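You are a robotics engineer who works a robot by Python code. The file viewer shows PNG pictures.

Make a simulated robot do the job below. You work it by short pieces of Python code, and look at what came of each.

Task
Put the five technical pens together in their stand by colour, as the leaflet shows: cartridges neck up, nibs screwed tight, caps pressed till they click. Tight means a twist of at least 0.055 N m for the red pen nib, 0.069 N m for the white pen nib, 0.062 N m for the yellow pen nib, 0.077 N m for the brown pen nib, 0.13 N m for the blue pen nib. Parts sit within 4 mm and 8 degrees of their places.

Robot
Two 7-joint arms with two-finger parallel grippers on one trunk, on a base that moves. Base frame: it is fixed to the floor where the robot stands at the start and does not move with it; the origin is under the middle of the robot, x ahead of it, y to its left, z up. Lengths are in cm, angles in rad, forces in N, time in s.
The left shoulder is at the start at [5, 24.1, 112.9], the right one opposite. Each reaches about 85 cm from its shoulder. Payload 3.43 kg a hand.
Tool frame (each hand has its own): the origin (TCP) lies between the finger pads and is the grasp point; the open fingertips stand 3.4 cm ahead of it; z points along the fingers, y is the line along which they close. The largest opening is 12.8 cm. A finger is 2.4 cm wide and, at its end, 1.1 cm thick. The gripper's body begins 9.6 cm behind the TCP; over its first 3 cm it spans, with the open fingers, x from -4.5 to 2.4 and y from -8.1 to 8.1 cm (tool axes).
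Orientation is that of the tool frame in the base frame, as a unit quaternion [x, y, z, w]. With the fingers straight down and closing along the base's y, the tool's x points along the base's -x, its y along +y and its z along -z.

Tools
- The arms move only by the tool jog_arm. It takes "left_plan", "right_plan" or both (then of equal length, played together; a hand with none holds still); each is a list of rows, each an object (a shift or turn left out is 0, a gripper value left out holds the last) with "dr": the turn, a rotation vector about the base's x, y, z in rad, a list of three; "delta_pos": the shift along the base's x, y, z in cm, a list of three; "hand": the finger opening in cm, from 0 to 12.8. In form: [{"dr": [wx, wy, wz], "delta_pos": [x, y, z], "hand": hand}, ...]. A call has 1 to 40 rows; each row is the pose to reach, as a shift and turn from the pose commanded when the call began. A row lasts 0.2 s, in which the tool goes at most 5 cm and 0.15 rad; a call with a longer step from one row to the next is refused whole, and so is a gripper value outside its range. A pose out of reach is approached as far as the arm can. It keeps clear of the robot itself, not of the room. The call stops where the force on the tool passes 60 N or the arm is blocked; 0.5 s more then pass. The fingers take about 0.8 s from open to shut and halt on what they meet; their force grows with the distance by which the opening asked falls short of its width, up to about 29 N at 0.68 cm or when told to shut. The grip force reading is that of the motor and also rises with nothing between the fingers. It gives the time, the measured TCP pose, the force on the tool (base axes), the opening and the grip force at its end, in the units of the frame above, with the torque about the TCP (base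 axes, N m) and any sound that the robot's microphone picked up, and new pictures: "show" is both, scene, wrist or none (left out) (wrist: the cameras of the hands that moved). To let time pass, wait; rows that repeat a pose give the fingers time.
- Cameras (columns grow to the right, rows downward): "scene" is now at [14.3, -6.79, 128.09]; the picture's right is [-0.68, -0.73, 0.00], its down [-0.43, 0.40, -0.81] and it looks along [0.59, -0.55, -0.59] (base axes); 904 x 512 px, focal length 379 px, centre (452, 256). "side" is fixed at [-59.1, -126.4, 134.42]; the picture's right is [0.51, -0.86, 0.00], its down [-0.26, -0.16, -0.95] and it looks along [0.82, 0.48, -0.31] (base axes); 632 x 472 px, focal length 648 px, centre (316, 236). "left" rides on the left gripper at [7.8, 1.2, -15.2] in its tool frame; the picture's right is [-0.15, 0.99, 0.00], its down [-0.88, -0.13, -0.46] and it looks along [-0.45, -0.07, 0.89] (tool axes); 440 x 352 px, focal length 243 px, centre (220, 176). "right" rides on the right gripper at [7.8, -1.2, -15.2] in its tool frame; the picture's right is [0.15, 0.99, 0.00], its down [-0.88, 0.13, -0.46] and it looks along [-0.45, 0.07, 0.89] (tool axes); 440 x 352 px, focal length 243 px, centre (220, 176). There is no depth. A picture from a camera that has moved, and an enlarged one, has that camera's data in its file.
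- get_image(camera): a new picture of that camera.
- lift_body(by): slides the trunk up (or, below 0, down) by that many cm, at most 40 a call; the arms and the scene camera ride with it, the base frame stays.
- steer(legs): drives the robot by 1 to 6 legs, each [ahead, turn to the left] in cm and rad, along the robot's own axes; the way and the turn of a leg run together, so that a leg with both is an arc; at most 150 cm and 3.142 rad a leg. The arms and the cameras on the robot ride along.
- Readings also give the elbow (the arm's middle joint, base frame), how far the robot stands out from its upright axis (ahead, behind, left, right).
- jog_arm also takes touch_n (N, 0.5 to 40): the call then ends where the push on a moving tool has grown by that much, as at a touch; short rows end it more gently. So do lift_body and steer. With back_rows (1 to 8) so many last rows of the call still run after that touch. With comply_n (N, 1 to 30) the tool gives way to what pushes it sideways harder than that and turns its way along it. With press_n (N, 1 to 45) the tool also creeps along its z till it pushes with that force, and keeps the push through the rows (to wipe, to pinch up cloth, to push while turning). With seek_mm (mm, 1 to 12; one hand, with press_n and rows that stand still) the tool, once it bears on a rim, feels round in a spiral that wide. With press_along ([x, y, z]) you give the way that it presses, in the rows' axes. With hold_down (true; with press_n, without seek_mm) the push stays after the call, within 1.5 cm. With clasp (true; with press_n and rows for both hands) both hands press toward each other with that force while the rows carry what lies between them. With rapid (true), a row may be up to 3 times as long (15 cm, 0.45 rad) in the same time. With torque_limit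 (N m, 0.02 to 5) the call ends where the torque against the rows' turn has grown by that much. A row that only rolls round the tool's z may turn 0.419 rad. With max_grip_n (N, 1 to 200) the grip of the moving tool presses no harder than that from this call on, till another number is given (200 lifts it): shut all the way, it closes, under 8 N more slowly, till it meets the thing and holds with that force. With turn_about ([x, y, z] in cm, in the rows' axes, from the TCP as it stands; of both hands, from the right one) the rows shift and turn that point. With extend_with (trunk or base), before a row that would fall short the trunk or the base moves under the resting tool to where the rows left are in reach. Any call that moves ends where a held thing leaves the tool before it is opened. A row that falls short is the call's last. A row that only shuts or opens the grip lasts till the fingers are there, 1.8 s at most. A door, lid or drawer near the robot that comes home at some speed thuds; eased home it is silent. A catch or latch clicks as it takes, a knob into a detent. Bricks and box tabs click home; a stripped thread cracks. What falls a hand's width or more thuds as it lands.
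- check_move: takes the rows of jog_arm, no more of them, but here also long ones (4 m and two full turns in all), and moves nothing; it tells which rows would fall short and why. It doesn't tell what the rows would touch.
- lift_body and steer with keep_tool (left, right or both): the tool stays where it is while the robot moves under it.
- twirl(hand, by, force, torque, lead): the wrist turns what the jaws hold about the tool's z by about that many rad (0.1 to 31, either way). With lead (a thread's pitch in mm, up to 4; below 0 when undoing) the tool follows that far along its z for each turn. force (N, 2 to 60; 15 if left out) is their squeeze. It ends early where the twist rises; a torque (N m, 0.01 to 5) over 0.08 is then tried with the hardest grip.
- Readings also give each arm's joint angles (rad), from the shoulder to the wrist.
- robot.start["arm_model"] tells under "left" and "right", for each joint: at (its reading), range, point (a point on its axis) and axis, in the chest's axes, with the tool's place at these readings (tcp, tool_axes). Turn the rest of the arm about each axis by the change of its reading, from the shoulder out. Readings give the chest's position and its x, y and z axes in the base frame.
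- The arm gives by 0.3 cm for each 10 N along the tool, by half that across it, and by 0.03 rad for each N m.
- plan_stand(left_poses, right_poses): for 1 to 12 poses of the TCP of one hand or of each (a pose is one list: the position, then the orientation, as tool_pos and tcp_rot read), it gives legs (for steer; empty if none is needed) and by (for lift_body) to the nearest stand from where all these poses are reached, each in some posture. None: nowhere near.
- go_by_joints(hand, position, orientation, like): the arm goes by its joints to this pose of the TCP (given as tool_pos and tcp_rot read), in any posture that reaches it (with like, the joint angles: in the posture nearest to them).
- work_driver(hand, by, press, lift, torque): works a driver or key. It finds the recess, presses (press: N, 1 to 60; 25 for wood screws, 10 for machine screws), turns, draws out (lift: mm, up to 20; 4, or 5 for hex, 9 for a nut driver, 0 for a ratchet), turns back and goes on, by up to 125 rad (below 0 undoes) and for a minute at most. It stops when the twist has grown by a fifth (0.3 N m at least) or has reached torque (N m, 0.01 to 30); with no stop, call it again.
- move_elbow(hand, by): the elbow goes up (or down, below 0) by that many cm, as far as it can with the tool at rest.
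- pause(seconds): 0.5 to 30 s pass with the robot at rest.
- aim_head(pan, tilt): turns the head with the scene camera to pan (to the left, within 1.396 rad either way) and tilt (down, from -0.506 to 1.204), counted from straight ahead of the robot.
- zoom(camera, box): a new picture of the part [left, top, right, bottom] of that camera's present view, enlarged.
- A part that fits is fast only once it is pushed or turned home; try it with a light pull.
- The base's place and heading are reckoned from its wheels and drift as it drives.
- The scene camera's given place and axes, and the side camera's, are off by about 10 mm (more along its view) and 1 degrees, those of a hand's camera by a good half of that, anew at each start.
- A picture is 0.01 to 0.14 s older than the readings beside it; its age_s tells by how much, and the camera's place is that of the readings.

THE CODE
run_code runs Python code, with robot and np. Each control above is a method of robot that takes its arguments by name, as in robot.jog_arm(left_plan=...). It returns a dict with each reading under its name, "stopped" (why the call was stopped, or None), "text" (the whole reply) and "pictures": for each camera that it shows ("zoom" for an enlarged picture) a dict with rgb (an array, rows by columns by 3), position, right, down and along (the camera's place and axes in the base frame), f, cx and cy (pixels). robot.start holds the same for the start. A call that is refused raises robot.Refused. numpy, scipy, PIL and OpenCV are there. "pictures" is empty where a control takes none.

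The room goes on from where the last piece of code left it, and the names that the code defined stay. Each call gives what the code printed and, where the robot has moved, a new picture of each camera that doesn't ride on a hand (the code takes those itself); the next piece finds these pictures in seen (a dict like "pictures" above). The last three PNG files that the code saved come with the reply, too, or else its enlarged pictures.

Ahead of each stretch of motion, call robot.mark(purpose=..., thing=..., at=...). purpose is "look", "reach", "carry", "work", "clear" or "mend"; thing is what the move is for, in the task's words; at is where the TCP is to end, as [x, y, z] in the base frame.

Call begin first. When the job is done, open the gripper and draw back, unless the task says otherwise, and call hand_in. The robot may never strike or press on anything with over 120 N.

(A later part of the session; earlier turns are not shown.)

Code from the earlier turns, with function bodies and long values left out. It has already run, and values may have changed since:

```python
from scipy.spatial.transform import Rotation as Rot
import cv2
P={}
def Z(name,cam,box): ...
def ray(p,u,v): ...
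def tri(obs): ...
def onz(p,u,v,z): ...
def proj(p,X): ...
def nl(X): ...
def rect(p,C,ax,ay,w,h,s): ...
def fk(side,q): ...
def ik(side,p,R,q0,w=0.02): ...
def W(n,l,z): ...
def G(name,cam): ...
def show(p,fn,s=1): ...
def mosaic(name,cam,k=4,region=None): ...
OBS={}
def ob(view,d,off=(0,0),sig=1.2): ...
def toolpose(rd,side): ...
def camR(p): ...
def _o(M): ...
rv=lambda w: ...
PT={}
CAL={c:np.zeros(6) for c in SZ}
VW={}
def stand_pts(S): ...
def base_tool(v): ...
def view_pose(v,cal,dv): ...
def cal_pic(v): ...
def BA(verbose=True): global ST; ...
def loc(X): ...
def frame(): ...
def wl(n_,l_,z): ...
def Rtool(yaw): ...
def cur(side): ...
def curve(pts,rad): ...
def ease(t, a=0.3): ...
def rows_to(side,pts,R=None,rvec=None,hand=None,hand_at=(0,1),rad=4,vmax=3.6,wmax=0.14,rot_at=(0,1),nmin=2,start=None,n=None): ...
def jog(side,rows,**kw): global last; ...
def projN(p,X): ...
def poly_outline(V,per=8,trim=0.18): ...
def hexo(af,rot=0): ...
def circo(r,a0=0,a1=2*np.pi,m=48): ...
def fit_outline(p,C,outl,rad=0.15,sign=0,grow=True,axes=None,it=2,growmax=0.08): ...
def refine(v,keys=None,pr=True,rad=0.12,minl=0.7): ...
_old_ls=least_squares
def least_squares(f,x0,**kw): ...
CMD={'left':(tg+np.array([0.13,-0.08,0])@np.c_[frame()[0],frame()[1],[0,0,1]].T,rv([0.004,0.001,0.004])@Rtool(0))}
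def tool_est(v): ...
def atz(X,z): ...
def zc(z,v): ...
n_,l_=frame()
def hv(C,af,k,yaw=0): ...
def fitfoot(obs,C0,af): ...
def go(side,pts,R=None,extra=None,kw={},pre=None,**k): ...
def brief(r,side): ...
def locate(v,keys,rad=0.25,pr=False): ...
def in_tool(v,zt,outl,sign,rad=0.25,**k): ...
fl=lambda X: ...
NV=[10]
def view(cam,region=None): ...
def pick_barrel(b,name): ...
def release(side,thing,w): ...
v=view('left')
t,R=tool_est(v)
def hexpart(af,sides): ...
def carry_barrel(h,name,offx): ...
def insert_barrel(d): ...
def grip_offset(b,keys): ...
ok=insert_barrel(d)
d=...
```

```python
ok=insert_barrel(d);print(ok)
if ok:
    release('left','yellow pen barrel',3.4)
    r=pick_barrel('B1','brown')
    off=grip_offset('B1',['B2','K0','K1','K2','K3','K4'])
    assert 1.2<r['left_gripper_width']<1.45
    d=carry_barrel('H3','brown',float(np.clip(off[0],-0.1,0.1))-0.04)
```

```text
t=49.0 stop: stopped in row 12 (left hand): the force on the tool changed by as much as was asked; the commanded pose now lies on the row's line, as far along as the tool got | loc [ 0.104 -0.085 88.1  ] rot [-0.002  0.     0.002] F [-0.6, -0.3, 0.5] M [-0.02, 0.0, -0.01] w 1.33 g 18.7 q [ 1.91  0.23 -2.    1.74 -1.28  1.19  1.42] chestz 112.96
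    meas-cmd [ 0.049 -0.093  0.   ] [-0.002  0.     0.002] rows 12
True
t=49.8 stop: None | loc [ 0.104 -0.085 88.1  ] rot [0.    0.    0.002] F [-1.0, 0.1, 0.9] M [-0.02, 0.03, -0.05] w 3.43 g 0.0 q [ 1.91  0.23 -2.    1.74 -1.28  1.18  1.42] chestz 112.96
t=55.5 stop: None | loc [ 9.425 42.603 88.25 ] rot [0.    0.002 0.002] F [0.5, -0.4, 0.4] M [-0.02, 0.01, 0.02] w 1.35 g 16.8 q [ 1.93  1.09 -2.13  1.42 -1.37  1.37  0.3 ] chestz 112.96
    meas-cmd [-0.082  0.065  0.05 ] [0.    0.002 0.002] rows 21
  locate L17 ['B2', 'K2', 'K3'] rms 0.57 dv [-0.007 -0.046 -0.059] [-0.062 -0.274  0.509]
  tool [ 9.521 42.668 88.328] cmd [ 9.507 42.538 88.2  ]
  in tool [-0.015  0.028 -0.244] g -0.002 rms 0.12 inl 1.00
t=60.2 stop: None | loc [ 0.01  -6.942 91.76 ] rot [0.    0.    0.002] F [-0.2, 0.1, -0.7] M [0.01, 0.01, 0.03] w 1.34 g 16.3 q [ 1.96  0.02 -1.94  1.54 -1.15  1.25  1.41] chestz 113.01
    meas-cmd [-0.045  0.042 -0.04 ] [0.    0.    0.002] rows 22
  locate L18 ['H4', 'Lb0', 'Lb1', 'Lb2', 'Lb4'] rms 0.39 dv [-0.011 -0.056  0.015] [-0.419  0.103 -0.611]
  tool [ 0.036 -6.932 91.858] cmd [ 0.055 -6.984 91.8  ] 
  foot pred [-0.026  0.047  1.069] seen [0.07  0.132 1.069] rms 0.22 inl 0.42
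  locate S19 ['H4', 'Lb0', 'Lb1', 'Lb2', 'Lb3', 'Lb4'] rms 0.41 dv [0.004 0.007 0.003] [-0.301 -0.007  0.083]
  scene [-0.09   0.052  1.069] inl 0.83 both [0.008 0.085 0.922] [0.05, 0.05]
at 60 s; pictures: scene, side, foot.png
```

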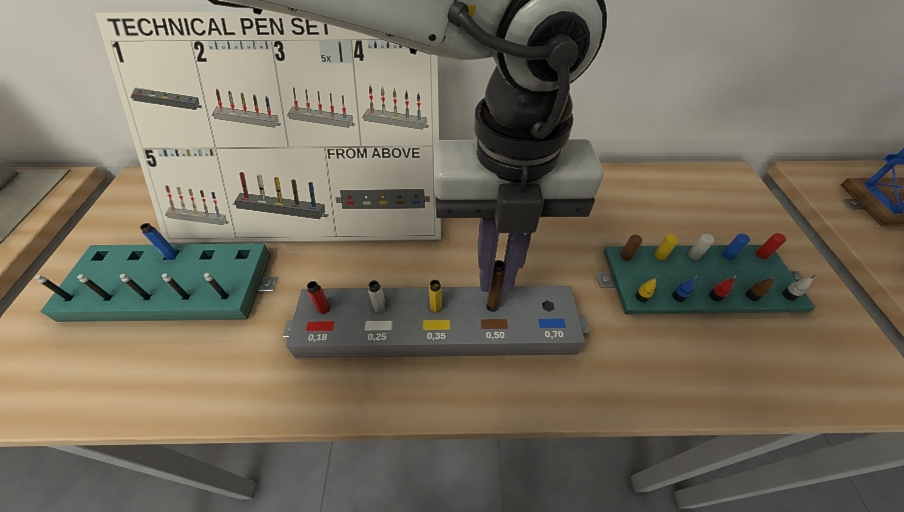

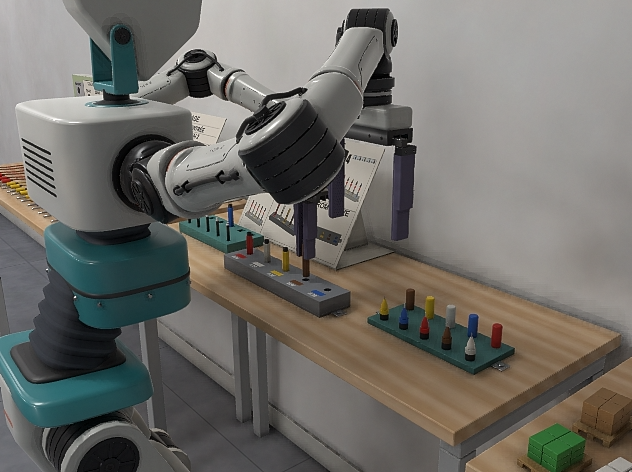

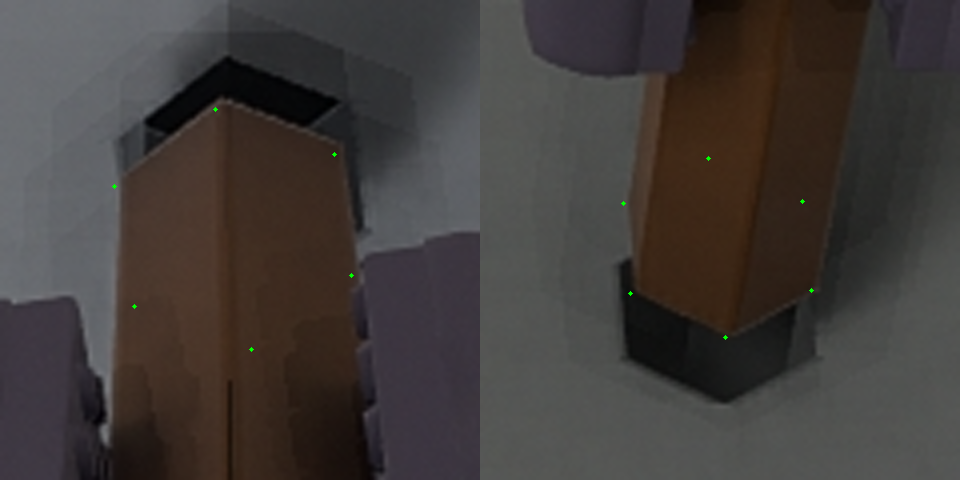

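```python
def foot(h,v,vs,off):
    t,R=tool_est(v);c=cal_pic(v);cs=cal_pic(vs);C=t+R@np.array([off[0],0.02,7.88+off[2]])
    f=fit_outline(c,C,hexpart(1.39,[0,5]),grow=False,rad=0.14,growmax=0)
    f2=fit_outline(cs,C,hexpart(1.39,[2,3]),grow=False,rad=0.14,growmax=0)
    X,e=tri([(c,*f['uv']),(cs,*f2['uv'])]);d2=loc(X)-loc(PT[h])
    print('  pred',loc(C)-loc(PT[h]),'hand',loc(f['X'])-loc(PT[h]),'inl %.2f'%f['inl'],'scene',loc(f2['X'])-loc(PT[h]),'inl %.2f'%f2['inl'],'both',d2,e)
    ims=[]
    for cc in (c,cs):
        u=proj(cc,C).astype(int);im=cv2.resize(cc['rgb'][u[1]-60:u[1]+60,u[0]-60:u[0]+60],None,fx=4,fy=4,interpolation=cv2.INTER_CUBIC)
        for k in range(6):
            w=(proj(cc,hv(X,1.39,k))-(u-60))*4;cv2.circle(im,tuple(int(a) for a in w),2,(0,255,0),-1)
        ims.append(im)
    show(np.hstack(ims),'foot.png');return d2
def carry_barrel(h,name,off):
    n_,l_=frame();tg=atz(PT[h]-(off[0]-0.03)*n_,91.8)
    robot.mark(purpose='carry',thing=name+' pen barrel',at=fl(atz(tg,88.2)))
    go('left',[atz(CMD['left'][0],98.5),atz(tg,98.5),tg],R=Rtool(0),rad=[(3,3),(5,4)])
    i=int(h[1]);v=view('left')
    locate(v,['H%d'%j for j in range(i+1,5)]+['Lb%d'%j for j in range(5) if j!=i])
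    vs=view('scene',[280,280,590,340]);locate(vs,['H%d'%j for j in range(i+1,5)]+['Lb%d'%j for j in range(5)])
    return foot(h,v,vs,off)
d=foot('H3','L18','S19',off)
```

```text
pred [0.014 0.047 0.863] hand [0.069 0.032 0.863] inl 0.92 scene [0.032 0.025 0.863] inl 0.83 both [0.055 0.027 0.826] [0.01, 0.01]
at 60 s; pictures: foot.png
```

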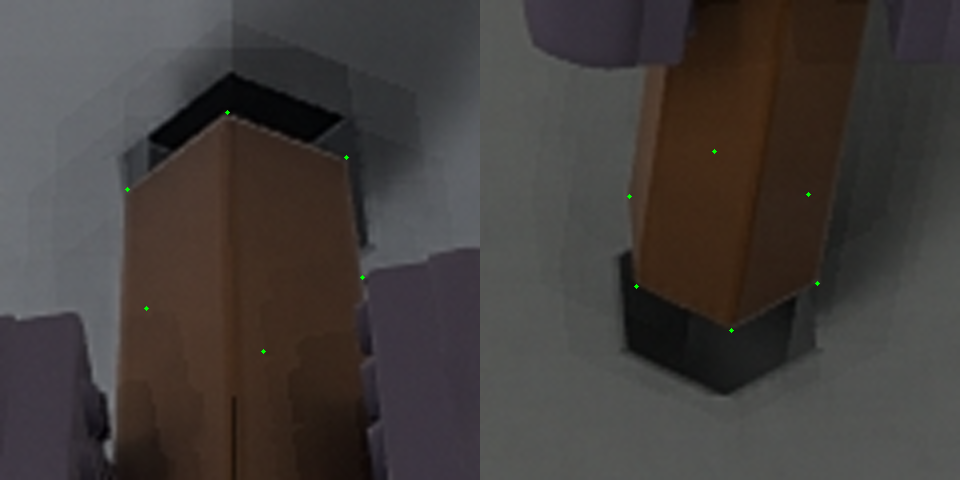

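```python
ok=insert_barrel(d);print(ok)
if ok:
    release('left','brown pen barrel',3.4)
    r=pick_barrel('B2','blue')
    off=grip_offset('B2',['K0','K1','K2','K3','K4'])
    assert 1.2<r['left_gripper_width']<1.45
    d=carry_barrel('H4','blue',off)
```

```text
t=63.0 stop: stopped in row 11 (left hand): the force on the tool changed by as much as was asked; the commanded pose now lies on the row's line, as far along as the tool got | loc [-0.124 -7.184 88.23 ] rot [0.    0.    0.002] F [0.0, -0.9, -0.1] M [-0.03, 0.01, 0.02] w 1.34 g 17.0 q [ 1.9   0.01 -1.98  1.54 -1.2   1.19  1.43] chestz 113.0
    meas-cmd [-0.124 -0.173 -0.001] [0.    0.    0.002] rows 12
True
t=63.8 stop: None | loc [-0.133 -7.188 88.23 ] rot [0.    0.    0.002] F [-0.7, 0.3, 0.1] M [0.03, 0.04, 0.01] w 3.41 g 0.1 q [ 1.9   0.01 -1.98  1.54 -1.2   1.19  1.43] chestz 113.01
t=69.4 stop: None | loc [ 9.355 37.677 88.23 ] rot [0.001 0.004 0.002] F [-0.2, -1.1, -0.9] M [-0.01, -0.01, -0.01] w 1.34 g 17.2 q [ 1.94  1.03 -2.15  1.51 -1.36  1.33  0.44] chestz 113.15
    meas-cmd [-0.15   0.145  0.03 ] [0.001 0.004 0.002] rows 21
  locate L20 ['K2', 'K3', 'K4'] rms 0.18 dv [-0.001 -0.05  -0.006] [-0.094  0.019 -0.   ]
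  tool [ 9.426 37.681 88.235] cmd [ 9.505 37.532 88.2  ]
  in tool [ 0.081  0.042 -0.336] g -0.002 rms 0.11 inl 1.00
t=74.4 stop: None | loc [ -0.255 -13.884  91.75 ] rot [0.    0.002 0.002] F [0.6, -0.2, 0.7] M [-0.01, 0.01, 0.0] w 1.33 g 16.9 q [ 1.92 -0.2  -1.92  1.28 -1.1   1.29  1.38] chestz 112.99
    meas-cmd [-0.204  0.124 -0.05 ] [0.    0.002 0.002] rows 23
  locate L21 ['Lb1', 'Lb2'] rms 0.45 dv [-0.034 -0.093 -0.006] [0.021 0.002 0.024]
  locate S22 ['Lb0', 'Lb1', 'Lb2', 'Lb3', 'Lb4'] rms 0.17 dv [ 0.01   0.003 -0.01 ] [-0.064 -0.005  0.112]
  pred [-0.129  0.059  0.874] hand [-0.074  0.061  0.874] inl 1.00 scene [-0.071  0.008  0.874] inl 1.00 both [-0.076  0.037  0.895] [0.02, 0.02]
at 74 s; pictures: scene, side, foot.png
```

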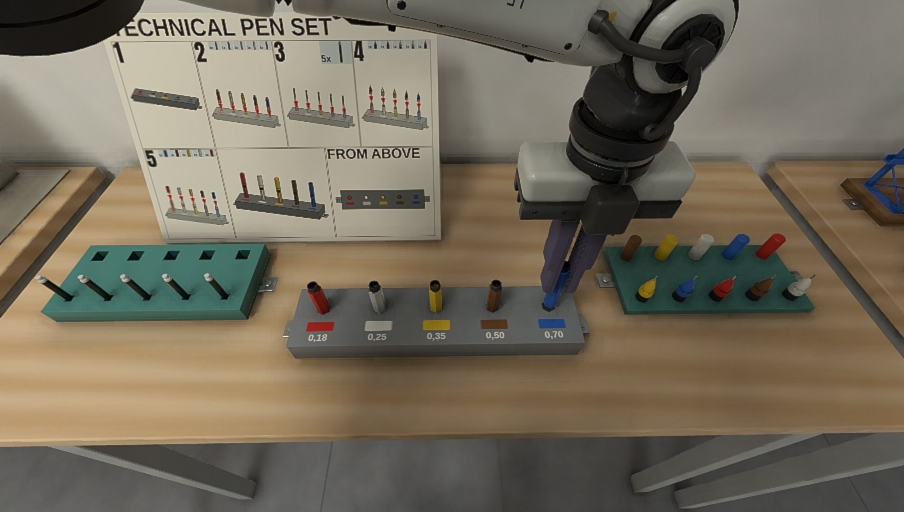

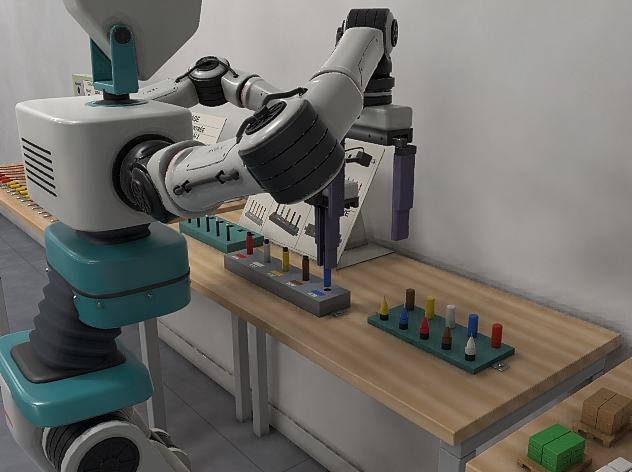

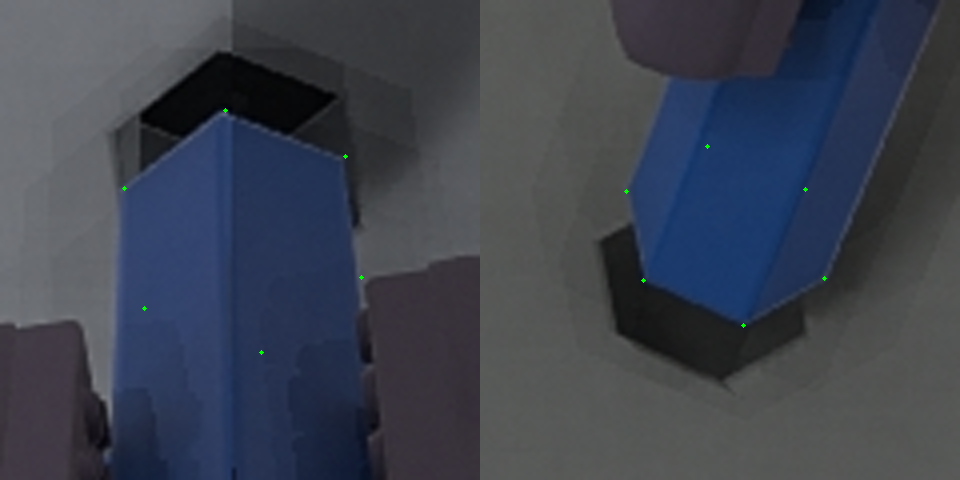

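```python
ok=insert_barrel(d);print(ok)
a=Z('z1','scene',[355,70,440,135]);show(a,'a.png')
a=Z('z2','side',[195,205,245,243]);show(a,'b.png')
a=Z('z3','scene',[185,265,245,300]);show(a,'c.png')
```

```text
t=77.3 stop: stopped in row 12 (left hand): the force on the tool changed by as much as was asked; the commanded pose now lies on the row's line, as far along as the tool got | loc [ -0.094 -14.059  88.29 ] rot [0.001 0.004 0.002] F [-1.7, -0.7, 0.3] M [-0.01, 0.0, -0.01] w 1.33 g 17.1 q [ 1.86 -0.22 -1.97  1.27 -1.13  1.24  1.39] chestz 112.98
    meas-cmd [-0.119 -0.013  0.   ] [0.001 0.004 0.002] rows 12
True
at 77 s; pictures: scene, side, a.png, b.png, c.png
```

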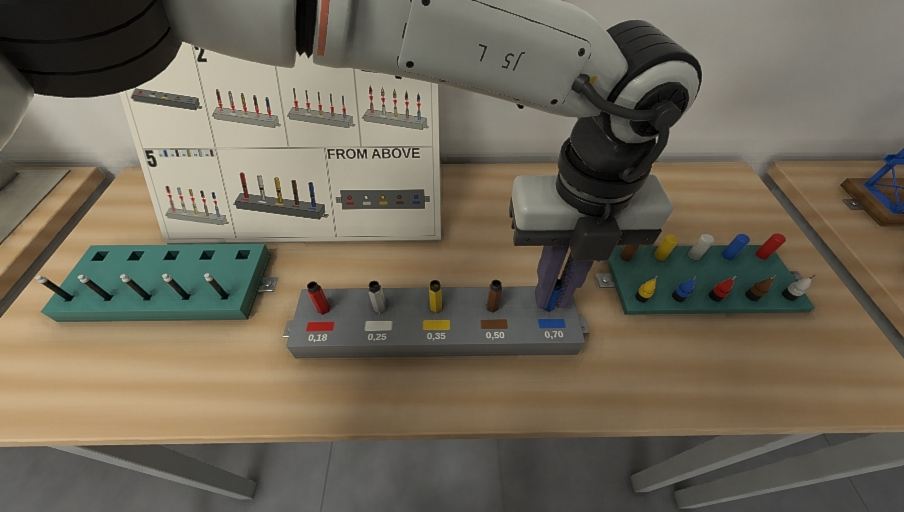

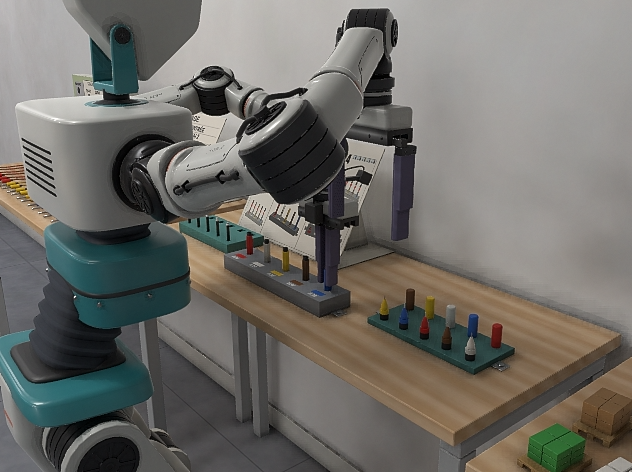

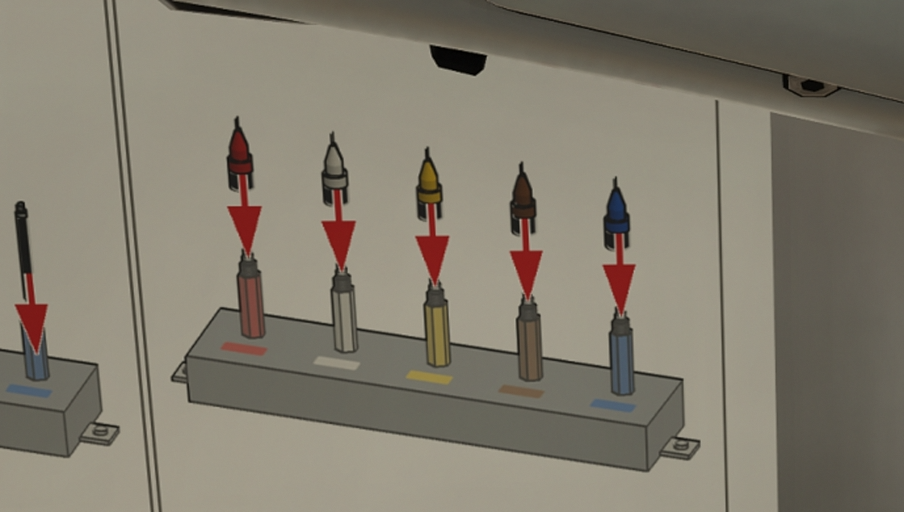

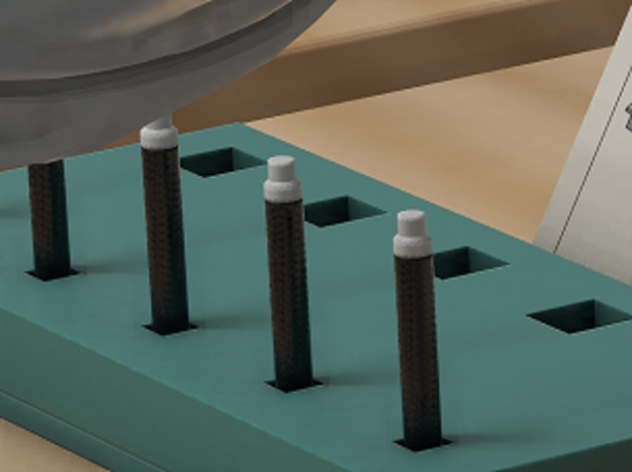

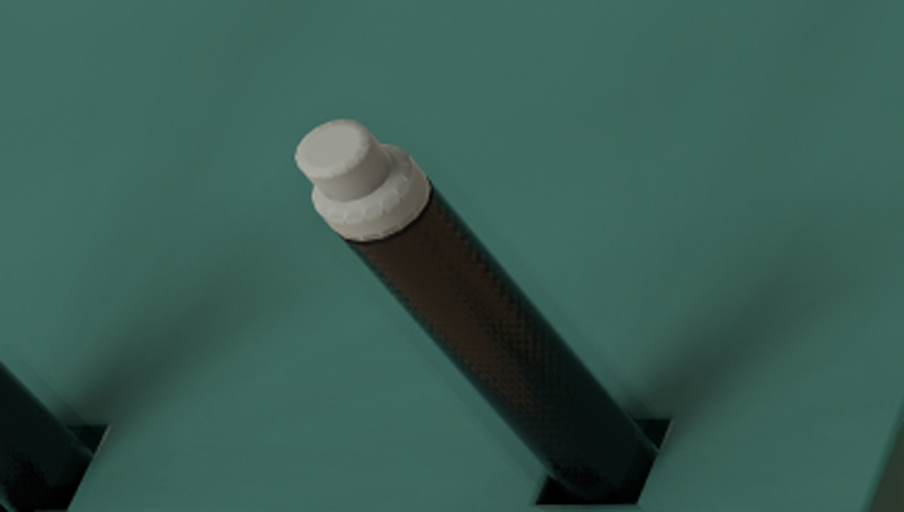

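```python
release('left','blue pen barrel',2.8)
def pick_cart(k):
    c0=CMD['left'][0];tg=atz(PT[k],89.3)
    robot.mark(purpose='reach',thing='cartridge',at=fl(tg))
    pts=[atz(c0,94.0),atz(tg,94.0),tg]
    return go('left',pts,R=Rtool(0),rad=[(1.2,4),(4,2)],extra=[dict(hand=0.0)],kw=dict(max_grip_n=10))
r=pick_cart('K4')
v=view('left');locate(v,['K3','K2','K1','Lb0']);t,R=tool_est(v);print('tool',loc(t),'cmd',loc(CMD['left'][0]))
off=in_tool(v,t[2]-PT['K4'][2],circo(0.255),-1,rad=0.15)
show(P[v]['rgb'][300:900,500:1300],'l.png')
vs=view('scene',[280,260,590,340]);locate(vs,['Lb%d'%j for j in range(5)]);cs=cal_pic(vs)
for i in range(5):
    f=fit_outline(cs,atz(PT['H%d'%i],88.57),circo(0.455),sign=1,rad=0.15,growmax=0.02)
    PT['T%d'%i]=f['X'];print(i,loc(f['X'])-loc(PT['H%d'%i]),'g %.3f rms %.2f inl %.2f'%(f['g'],f['rms'],f['inl']))
show(P[vs]['rgb'][1050:1400,1150:2400],'s.png')
```

```text
t=77.8 stop: None | loc [ -0.085 -14.056  88.29 ] rot [0.001 0.004 0.002] F [0.3, 0.1, 0.8] M [0.01, 0.02, 0.0] w 2.85 g 0.0 q [ 1.86 -0.22 -1.97  1.27 -1.13  1.24  1.39] chestz 112.99
t=83.7 stop: None | loc [ 2.404 27.572 89.12 ] rot [0.001 0.004 0.002] F [-0.7, -0.6, 0.1] M [0.0, 0.01, -0.02] w 0.67 g 23.8 q [ 2.02  1.02 -2.15  1.92 -1.41  1.32  0.85] chestz 113.03
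    meas-cmd [-0.093  0.047 -0.18 ] [0.001 0.004 0.002] rows 19
  locate L23 ['K3', 'K2', 'Lb0'] rms 0.24 dv [ 0.065 -0.021 -0.07 ] [-0.186  0.186 -0.778]
tool [ 2.481 27.681 89.137] cmd [ 2.497 27.526 89.3  ]
  in tool [0.043 0.015 1.767] g -0.039 rms 0.22 inl 0.96
  locate S24 ['Lb0', 'Lb1', 'Lb2', 'Lb3', 'Lb4'] rms 0.16 dv [ 0.008  0.003 -0.013] [-0.062  0.025  0.124]
0 [0.043 0.033 5.21 ] g -0.005 rms 0.13 inl 0.75
1 [0.07 0.11 5.21] g 0.033 rms 0.51 inl 0.62
2 [0.086 0.109 5.21 ] g 0.037 rms 0.50 inl 0.62
3 [-0.029  0.009  5.21 ] g -0.003 rms 0.22 inl 0.85
4 [0.049 0.034 5.21 ] g -0.002 rms 0.15 inl 0.58
at 84 s; pictures: scene, side, l.png, s.png
```

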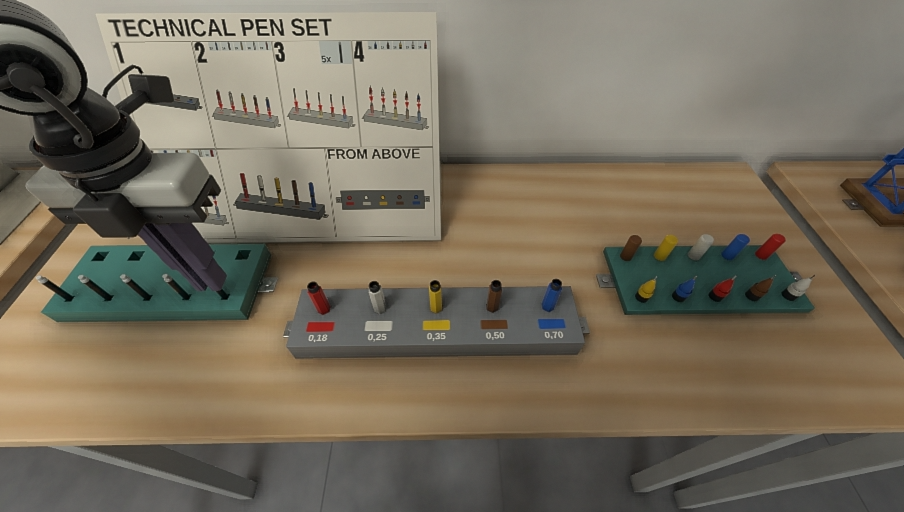

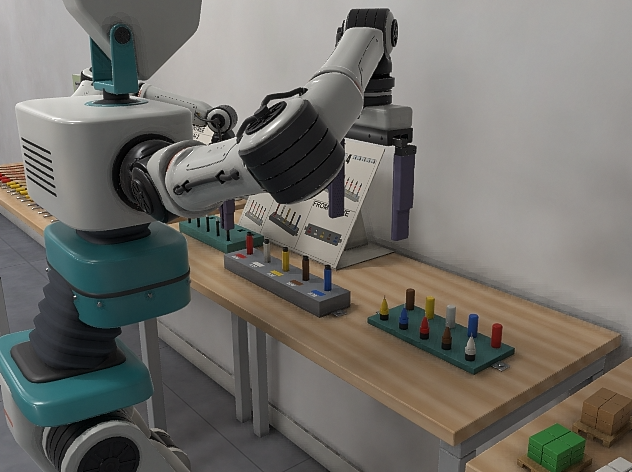

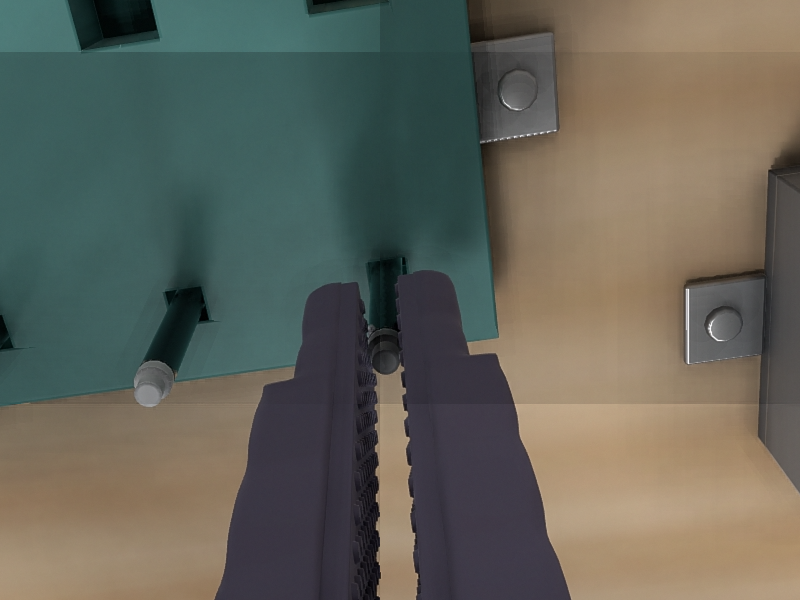

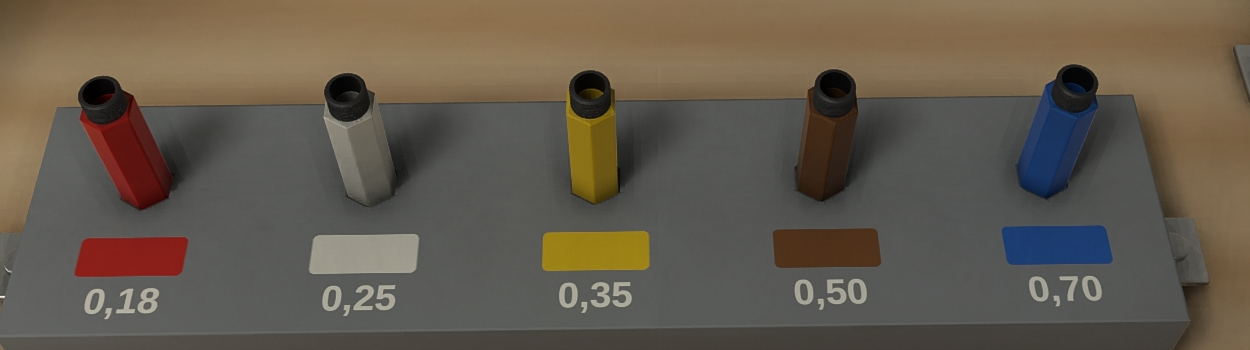

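```python
def cat(*o):return np.concatenate([a[0] for a in o]),np.concatenate([a[1] for a in o])
RING_S=cat(circo(0.452),circo(0.585,-1.5,1.5,24))
for i in range(5):
    f=fit_outline(cs,atz(PT['H%d'%i],88.57),RING_S,sign=1,rad=0.1,grow=False,growmax=0)
    PT['T%d'%i]=f['X'];print(i,loc(f['X'])-loc(PT['H%d'%i]),'rms %.2f inl %.2f'%(f['rms'],f['inl']))
def sync(side,v):
    CMD[side]=tool_est(v)
sync('left',v);print(Rot.from_matrix(CMD['left'][1]@Rtool(0).T).as_rotvec())
Rg=CMD['left'][1].copy()      # the cartridge stood upright with the hand turned like this
t,R=CMD['left'];footz=t[2]-80.56
def carry_cart(i,name,off,Rg,footz):
    tg=atz(PT['T%d'%i],88.57+0.9+footz)-atz(Rg@np.array([off[0],off[1],off[2]]),0)
    robot.mark(purpose='carry',thing='cartridge for the %s pen'%name,at=fl(atz(tg,92.2)))
    return go('left',[atz(CMD['left'][0],100.0),atz(tg,100.0),tg],R=Rg,rad=[(3,3),(3,1.6)])
r=carry_cart(4,'blue',off,Rg,footz)
v=view('left');vs=view('scene',[280,240,590,340])
a=Z('z1','left',[195,110,245,150]);b=Z('z2','scene',[535,255,595,289]);c=Z('z3','side',[308,240,348,270])
```

```text
0 [0.035 0.029 5.21 ] rms 0.35 inl 0.68
1 [0.023 0.026 5.21 ] rms 0.39 inl 0.92
2 [0.021 0.043 5.21 ] rms 0.37 inl 0.82
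3 [-0.036  0.011  5.21 ] rms 0.43 inl 0.97
4 [0.028 0.045 5.21 ] rms 0.43 inl 0.75
[0.001 0.004 0.001]
t=88.0 stop: None | loc [ -0.134 -14.095  98.07 ] rot [0.    0.002 0.002] F [-0.4, 1.2, -0.4] M [-0.01, 0.02, -0.01] w 0.67 g 23.0 q [ 2.01 -0.19 -1.84  1.23 -1.03  1.41  1.35] chestz 112.97
    meas-cmd [-0.127 -0.147  0.023] [-0.001 -0.002  0.001] rows 19
at 88 s; pictures: scene, side, 332_zoom.png, 333_zoom.png, 334_zoom.png
```

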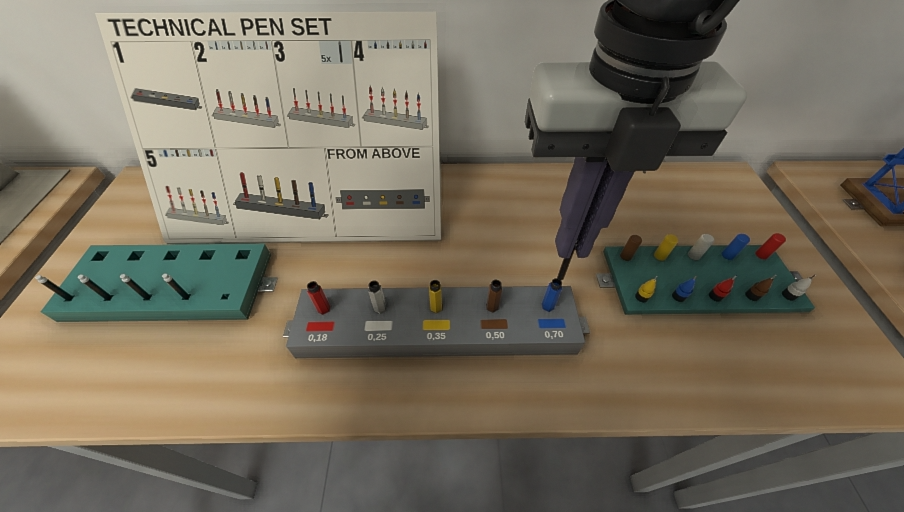

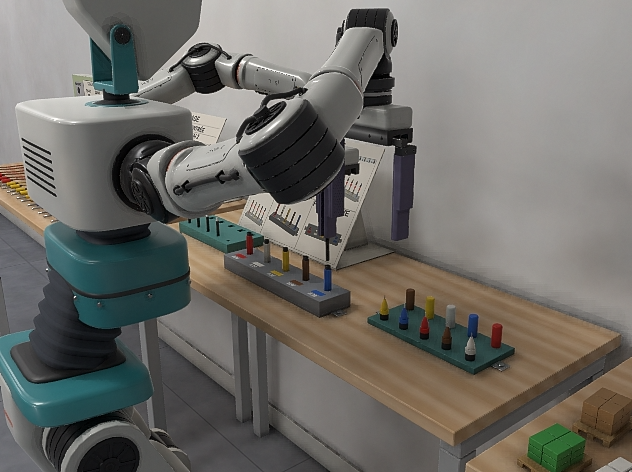

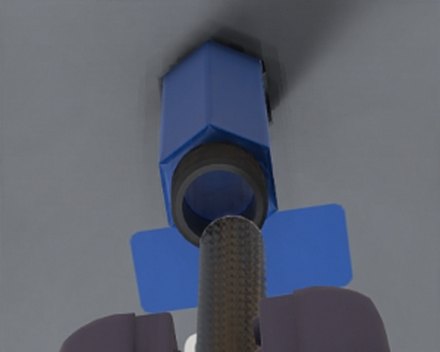

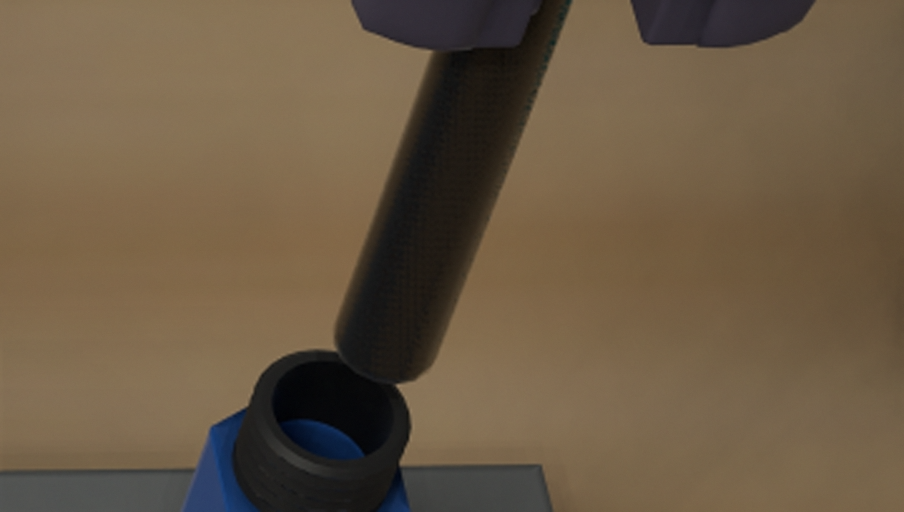

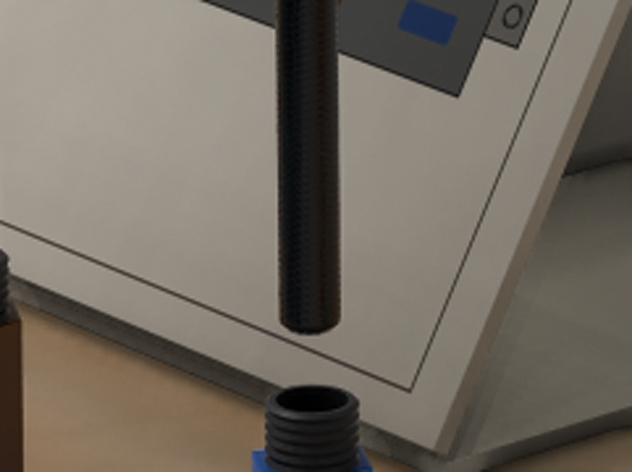

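```python
locate(v,['Lb0','Lb1','Lb2','Lb3']);locate(vs,['Lb%d'%j for j in range(5)])
c1,c2,c3=zc('z1',v),zc('z2',vs),zc('z3','D0a')
Xr,e=tri([(c1,219,197),(c2,333,410),(c3,312,399)]);print('ring',loc(Xr),e)
Xf,e=tri([(c1,231.5,246),(c2,386,336),(c3,310.5,318)]);print('foot',loc(Xf),e)
Xr2,e=tri([(c1,219,197),(c2,333,410)]);Xf2,e2=tri([(c1,231.5,246),(c2,386,336)]);print(loc(Xr2),loc(Xf2),e,e2)
t,R=tool_est(v);print('tool',loc(t),'cmd',loc(CMD['left'][0]),'foot in tool',R.T@(Xf-t),'T4',loc(PT['T4']))
print(proj(c3,Xf),proj(c3,Xf+[0,0,3.8]))
# the same by edges, for the next ones
def cart_foot(i,v,vs,C):
    c=cal_pic(v);cs=cal_pic(vs)
    a0=np.arctan2(*(loc(cs['position'])-loc(C))[[1,0]])
    f1=fit_outline(c,PT['T%d'%i],cat(circo(0.452,-2.0,2.0,36)),sign=0,rad=0.1,grow=False,growmax=0)
    f2=fit_outline(cs,PT['T%d'%i],circo(0.452,a0-2.0,a0+2.0,36),sign=1,rad=0.1,grow=False,growmax=0)
    Xr,er=tri([(c,*f1['uv']),(cs,*f2['uv'])])
    g1=fit_outline(c,C,circo(0.375,-1.5,1.5,30),sign=0,rad=0.15,grow=False,growmax=0)
    g2=fit_outline(cs,C,circo(0.375,a0-1.5,a0+1.5,30),sign=1,rad=0.15,grow=False,growmax=0)
    Xf,ef=tri([(c,*g1['uv']),(cs,*g2['uv'])])
    print('  ring',loc(Xr),er,'%.2f %.2f'%(f1['inl'],f2['inl']),'foot',loc(Xf),ef,'%.2f %.2f'%(g1['inl'],g2['inl']),'pred',loc(C))
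    ims=[]
    for cc in (c,cs):
        u=proj(cc,(Xr+Xf)/2).astype(int);im=cv2.resize(cc['rgb'][u[1]-50:u[1]+50,u[0]-50:u[0]+50],None,fx=5,fy=5,interpolation=cv2.INTER_CUBIC)
        im=(255*(im/255.)**0.6).astype(np.uint8)
        for X,rr,col in ((Xr,0.452,(0,255,0)),(Xf,0.375,(255,0,255))):
            for a in np.arange(16)*np.pi/8:
                w=(proj(cc,X+rr*(n_*np.cos(a)+l_*np.sin(a)))-(u-50))*5;cv2.circle(im,tuple(int(a) for a in w),1,col,-1)
        ims.append(im)
    show(np.hstack(ims),'foot.png');d=loc(Xf)-loc(Xr);print('  d',d);return d
n_,l_=frame()
d=cart_foot(4,v,vs,t+R@np.array([off[0],off[1],footz-0.1]))
```

```text
locate L25 ['Lb0', 'Lb1', 'Lb2', 'Lb3'] rms 0.22 dv [-0.086 -0.034  0.024] [-0.013  0.261 -0.283]
  locate S26 ['Lb0', 'Lb1', 'Lb2', 'Lb3', 'Lb4'] rms 0.16 dv [ 0.009 -0.002 -0.008] [-0.137 -0.016  0.114]
ring [  0.112 -13.984  88.5  ] [0.04, 0.02, 0.04]
foot [ -0.071 -14.105  89.691] [0.03, 0.01, 0.02]
[  0.131 -14.003  88.455] [ -0.081 -14.093  89.73 ] [0.01, 0.01] [0.0, 0.0]
tool [ -0.146 -13.981  98.188] cmd [ -0.007 -13.948  98.047] foot in tool [0.098 0.119 8.497] T4 [  0.028 -13.963  88.57 ]
[309.234 316.7  ] [308.135  27.674]
  ring [  0.052 -13.978  88.551] [0.0, 0.0] 0.94 0.69 foot [ -0.09  -14.097  89.685] [0.0, 0.0] 0.87 0.63 pred [ -0.126 -14.001  89.711]
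  d [-0.142 -0.119  1.134]
at 88 s; pictures: foot.png
```

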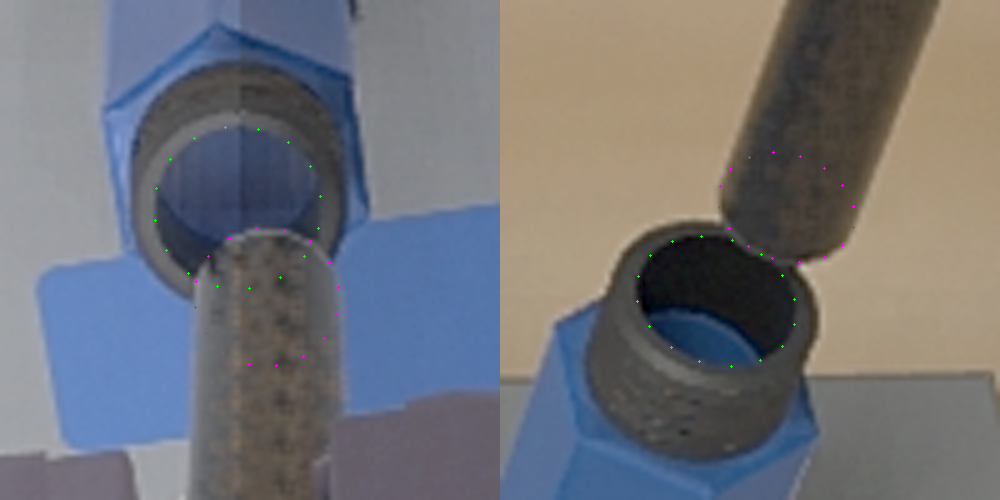

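```python
def insert_cart(d,v,lean=(0,0)):
    n_,l_=frame();sync('left',v);c0=CMD['left'][0];tg=c0-d[0]*n_-d[1]*l_
    end=tg+0.5*(lean[0]*n_+lean[1]*l_)
    return go('left',[atz(tg,c0[2]-0.5),atz(end,92.2)],rad=0.15,vmax=0.5,kw=dict(touch_n=3))
r=insert_cart(np.array([-0.155,-0.12]),v,lean=(0.03,-0.07))
a=Z('z1','left',[185,120,255,176]);b=Z('z2','scene',[525,255,595,295]);c=Z('z3','side',[308,245,348,275])
```

```text
t=91.6 stop: None | loc [  0.11  -14.004  92.07 ] rot [0.001 0.004 0.002] F [-0.6, 0.5, -0.2] M [-0.02, 0.04, -0.03] w 0.67 g 22.3 q [ 1.92 -0.2  -1.92  1.26 -1.1   1.31  1.37] chestz 112.97
    meas-cmd [ 0.086 -0.108 -0.13 ] [ 0.     0.001 -0.001] rows 17
at 92 s; pictures: scene, side, 337_zoom.png, 338_zoom.png, 339_zoom.png
```

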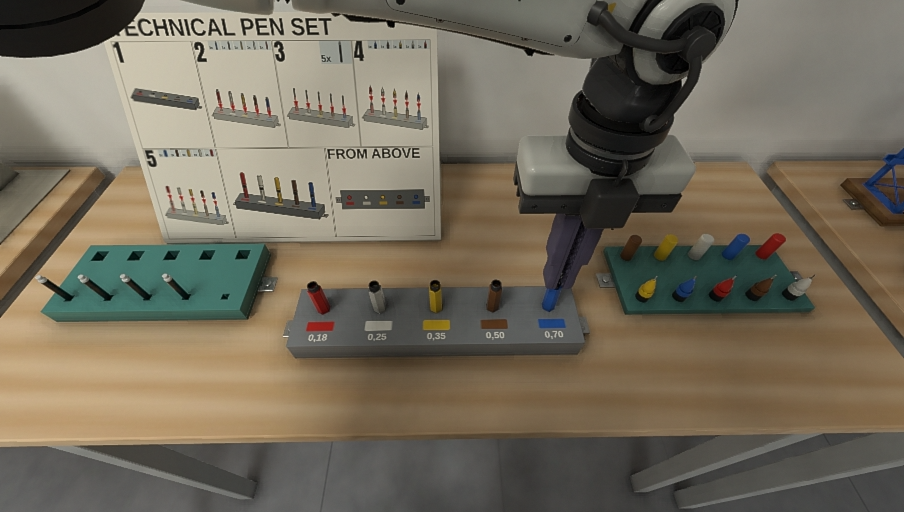

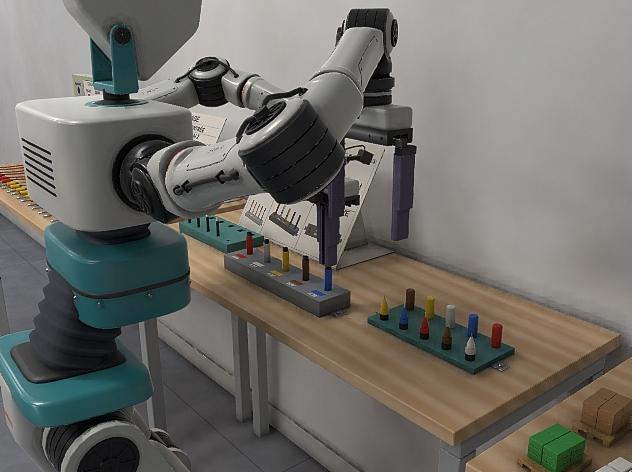

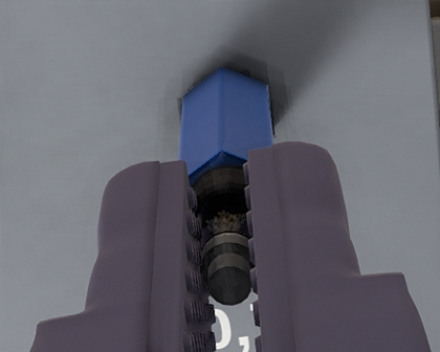

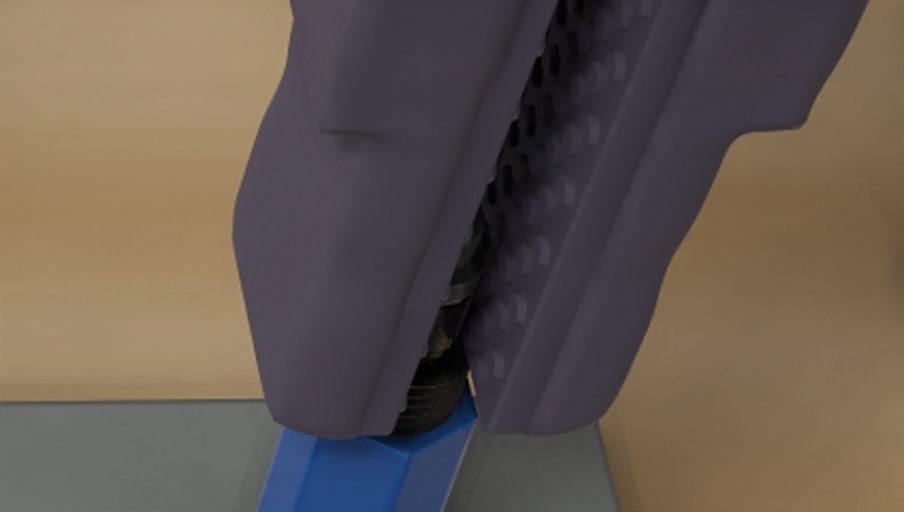

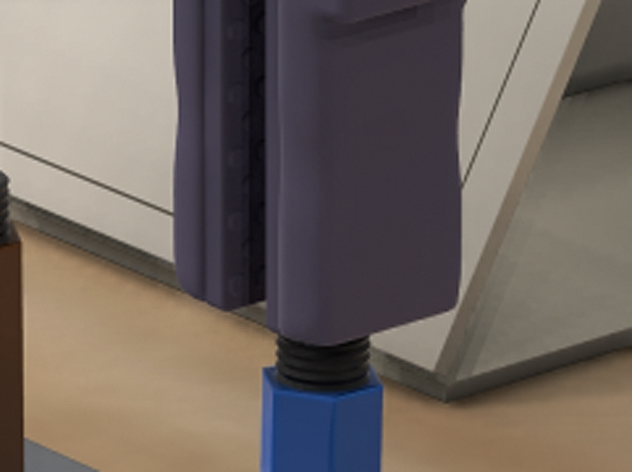

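```python
release('left','cartridge in the blue pen',2.6)
a=Z('z1','left',[185,120,255,176]);b=Z('z2','scene',[525,255,595,295]);c=Z('z3','side',[308,245,348,275])
```

```text
t=92.4 stop: None | loc [  0.11  -14.004  92.06 ] rot [0.001 0.004 0.002] F [0.1, 0.3, 0.0] M [0.03, 0.02, 0.01] w 2.61 g 0.0 q [ 1.92 -0.2  -1.92  1.26 -1.1   1.31  1.37] chestz 112.97
at 92 s; pictures: scene, side, 342_zoom.png, 343_zoom.png, 344_zoom.png
```

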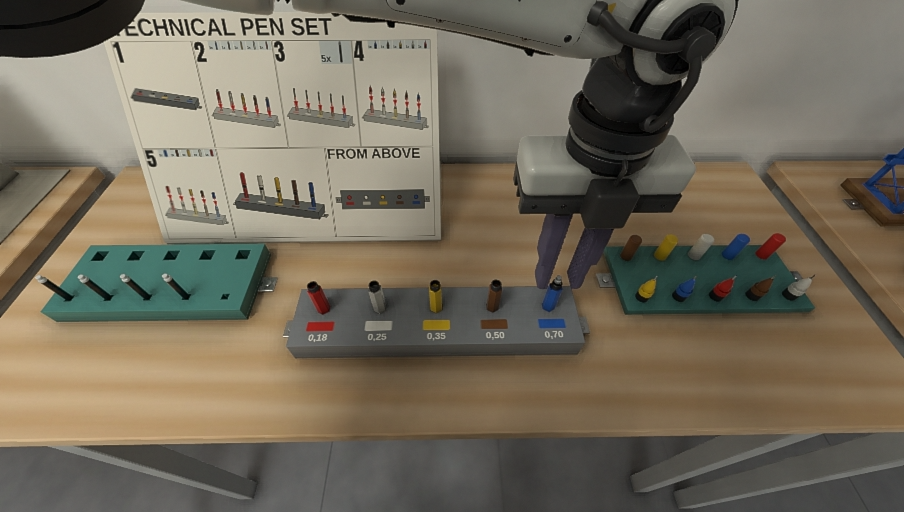

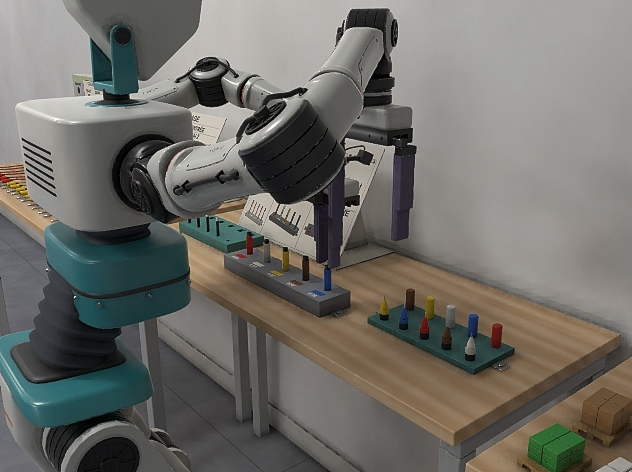

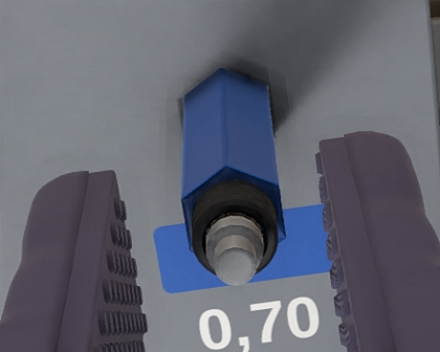

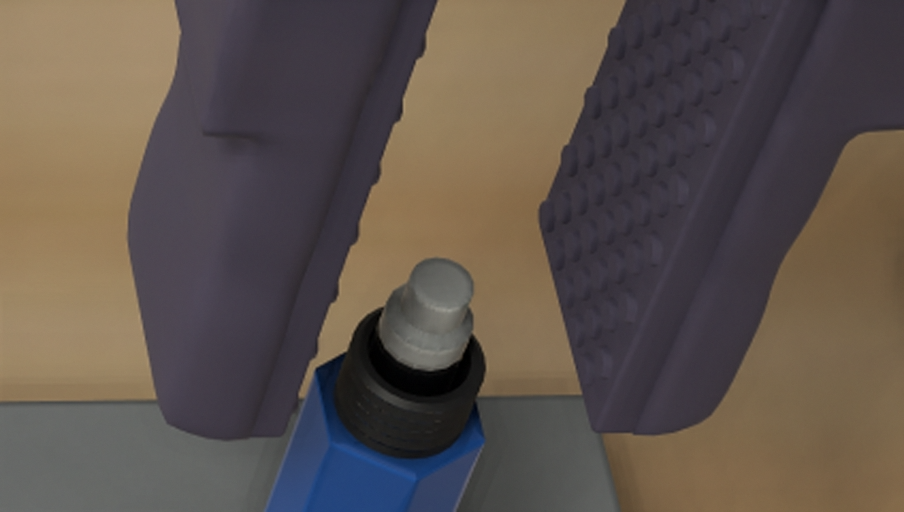

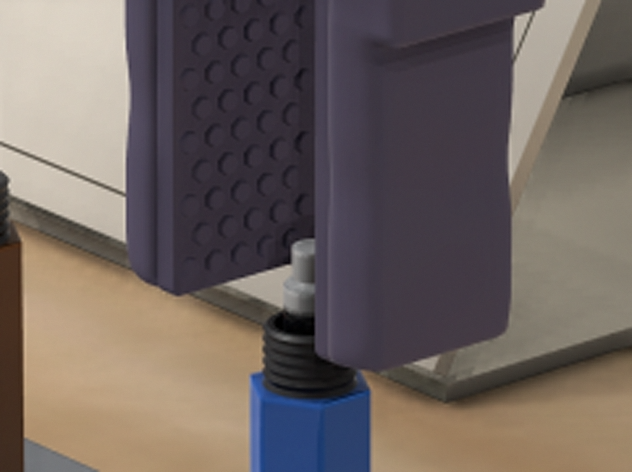

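```python
def pick_cart(k):
    c0=CMD['left'][0];tg=atz(PT[k],89.35)
    robot.mark(purpose='reach',thing='cartridge',at=fl(tg))
    pts=[atz(c0,94.6),atz(tg,94.6),tg]
    return go('left',pts,R=Rtool(0),rad=[(1.4,4),(4,2)],extra=[dict(hand=0.0)],kw=dict(max_grip_n=10))
def fetch_cart(k,i,name):
    global v,vs
    r=pick_cart('K%d'%k);assert 0.55<r['left_gripper_width']<0.8
    v=view('left');locate(v,['K%d'%j for j in range(k)]);t,R=tool_est(v);print('  tool',loc(t),'cmd',loc(CMD['left'][0]))
    off=in_tool(v,t[2]-PT['K%d'%k][2],circo(0.22),-1,rad=0.15,growmax=0.02)
    off[:2]=np.clip(off[:2],-0.15,0.15)
    CMD['left']=((CMD['left'][0]+t)/2,R);footz=t[2]-80.56
    carry_cart(i,name,off,R,footz)
    v=view('left');vs=view('scene',[280,240,590,340])
    locate(v,['Lb%d'%j for j in range(5) if j!=i]);locate(vs,['Lb%d'%j for j in range(5)])
    t,R=tool_est(v);print('  tool',loc(t),'cmd',loc(CMD['left'][0]))
    C=t+R@np.array([off[0],off[1]+0.04,footz-0.1])
    return cart_foot(i,v,vs,C)
d=fetch_cart(3,3,'brown')
```

```text
t=98.3 stop: None | loc [ 2.666 32.411 89.17 ] rot [ 0.003 -0.005 -0.008] F [0.1, -0.1, 0.3] M [0.0, -0.03, -0.02] w 0.67 g 23.5 q [ 2.05  1.14 -2.17  1.89 -1.44  1.36  0.71] chestz 112.92
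    meas-cmd [ 0.175 -0.11  -0.18 ] [ 0.003 -0.005 -0.008] rows 20
  locate L27 ['K1', 'K2'] rms 0.28 dv [-0.05  -0.015 -0.017] [-0.045  0.037  0.18 ]
  tool [ 2.631 32.52  89.262] cmd [ 2.492 32.521 89.35 ]
  in tool [-0.112  0.028  1.896] g -0.003 rms 0.22 inl 0.85
t=102.3 stop: None | loc [-0.087 -7.053 98.25 ] rot [ 0.002 -0.002 -0.006] F [-0.4, 0.2, 0.0] M [0.03, -0.01, 0.01] w 0.67 g 23.8 q [ 2.06  0.04 -1.87  1.5  -1.05  1.36  1.36] chestz 113.02
    meas-cmd [-0.157 -0.08   0.078] [-0.     0.002  0.001] rows 18
  locate L28 ['Lb0', 'Lb1', 'Lb2', 'Lb4'] rms 0.13 dv [ 0.022 -0.087 -0.027] [-0.436 -0.06   0.014]
  locate S29 ['Lb0', 'Lb1', 'Lb2', 'Lb3', 'Lb4'] rms 0.16 dv [ 0.005 -0.001 -0.009] [-0.121  0.044  0.11 ]
  tool [ 0.008 -6.977 98.282] cmd [ 0.07  -6.973 98.172]
  ring [-0.027 -6.994 88.56 ] [0.0, 0.0] 0.94 0.97 foot [-0.068 -7.011 89.73 ] [0.0, 0.0] 1.00 0.90 pred [-0.087 -7.036 89.68 ]
  d [-0.041 -0.016  1.17 ]
at 102 s; pictures: scene, side, foot.png
```

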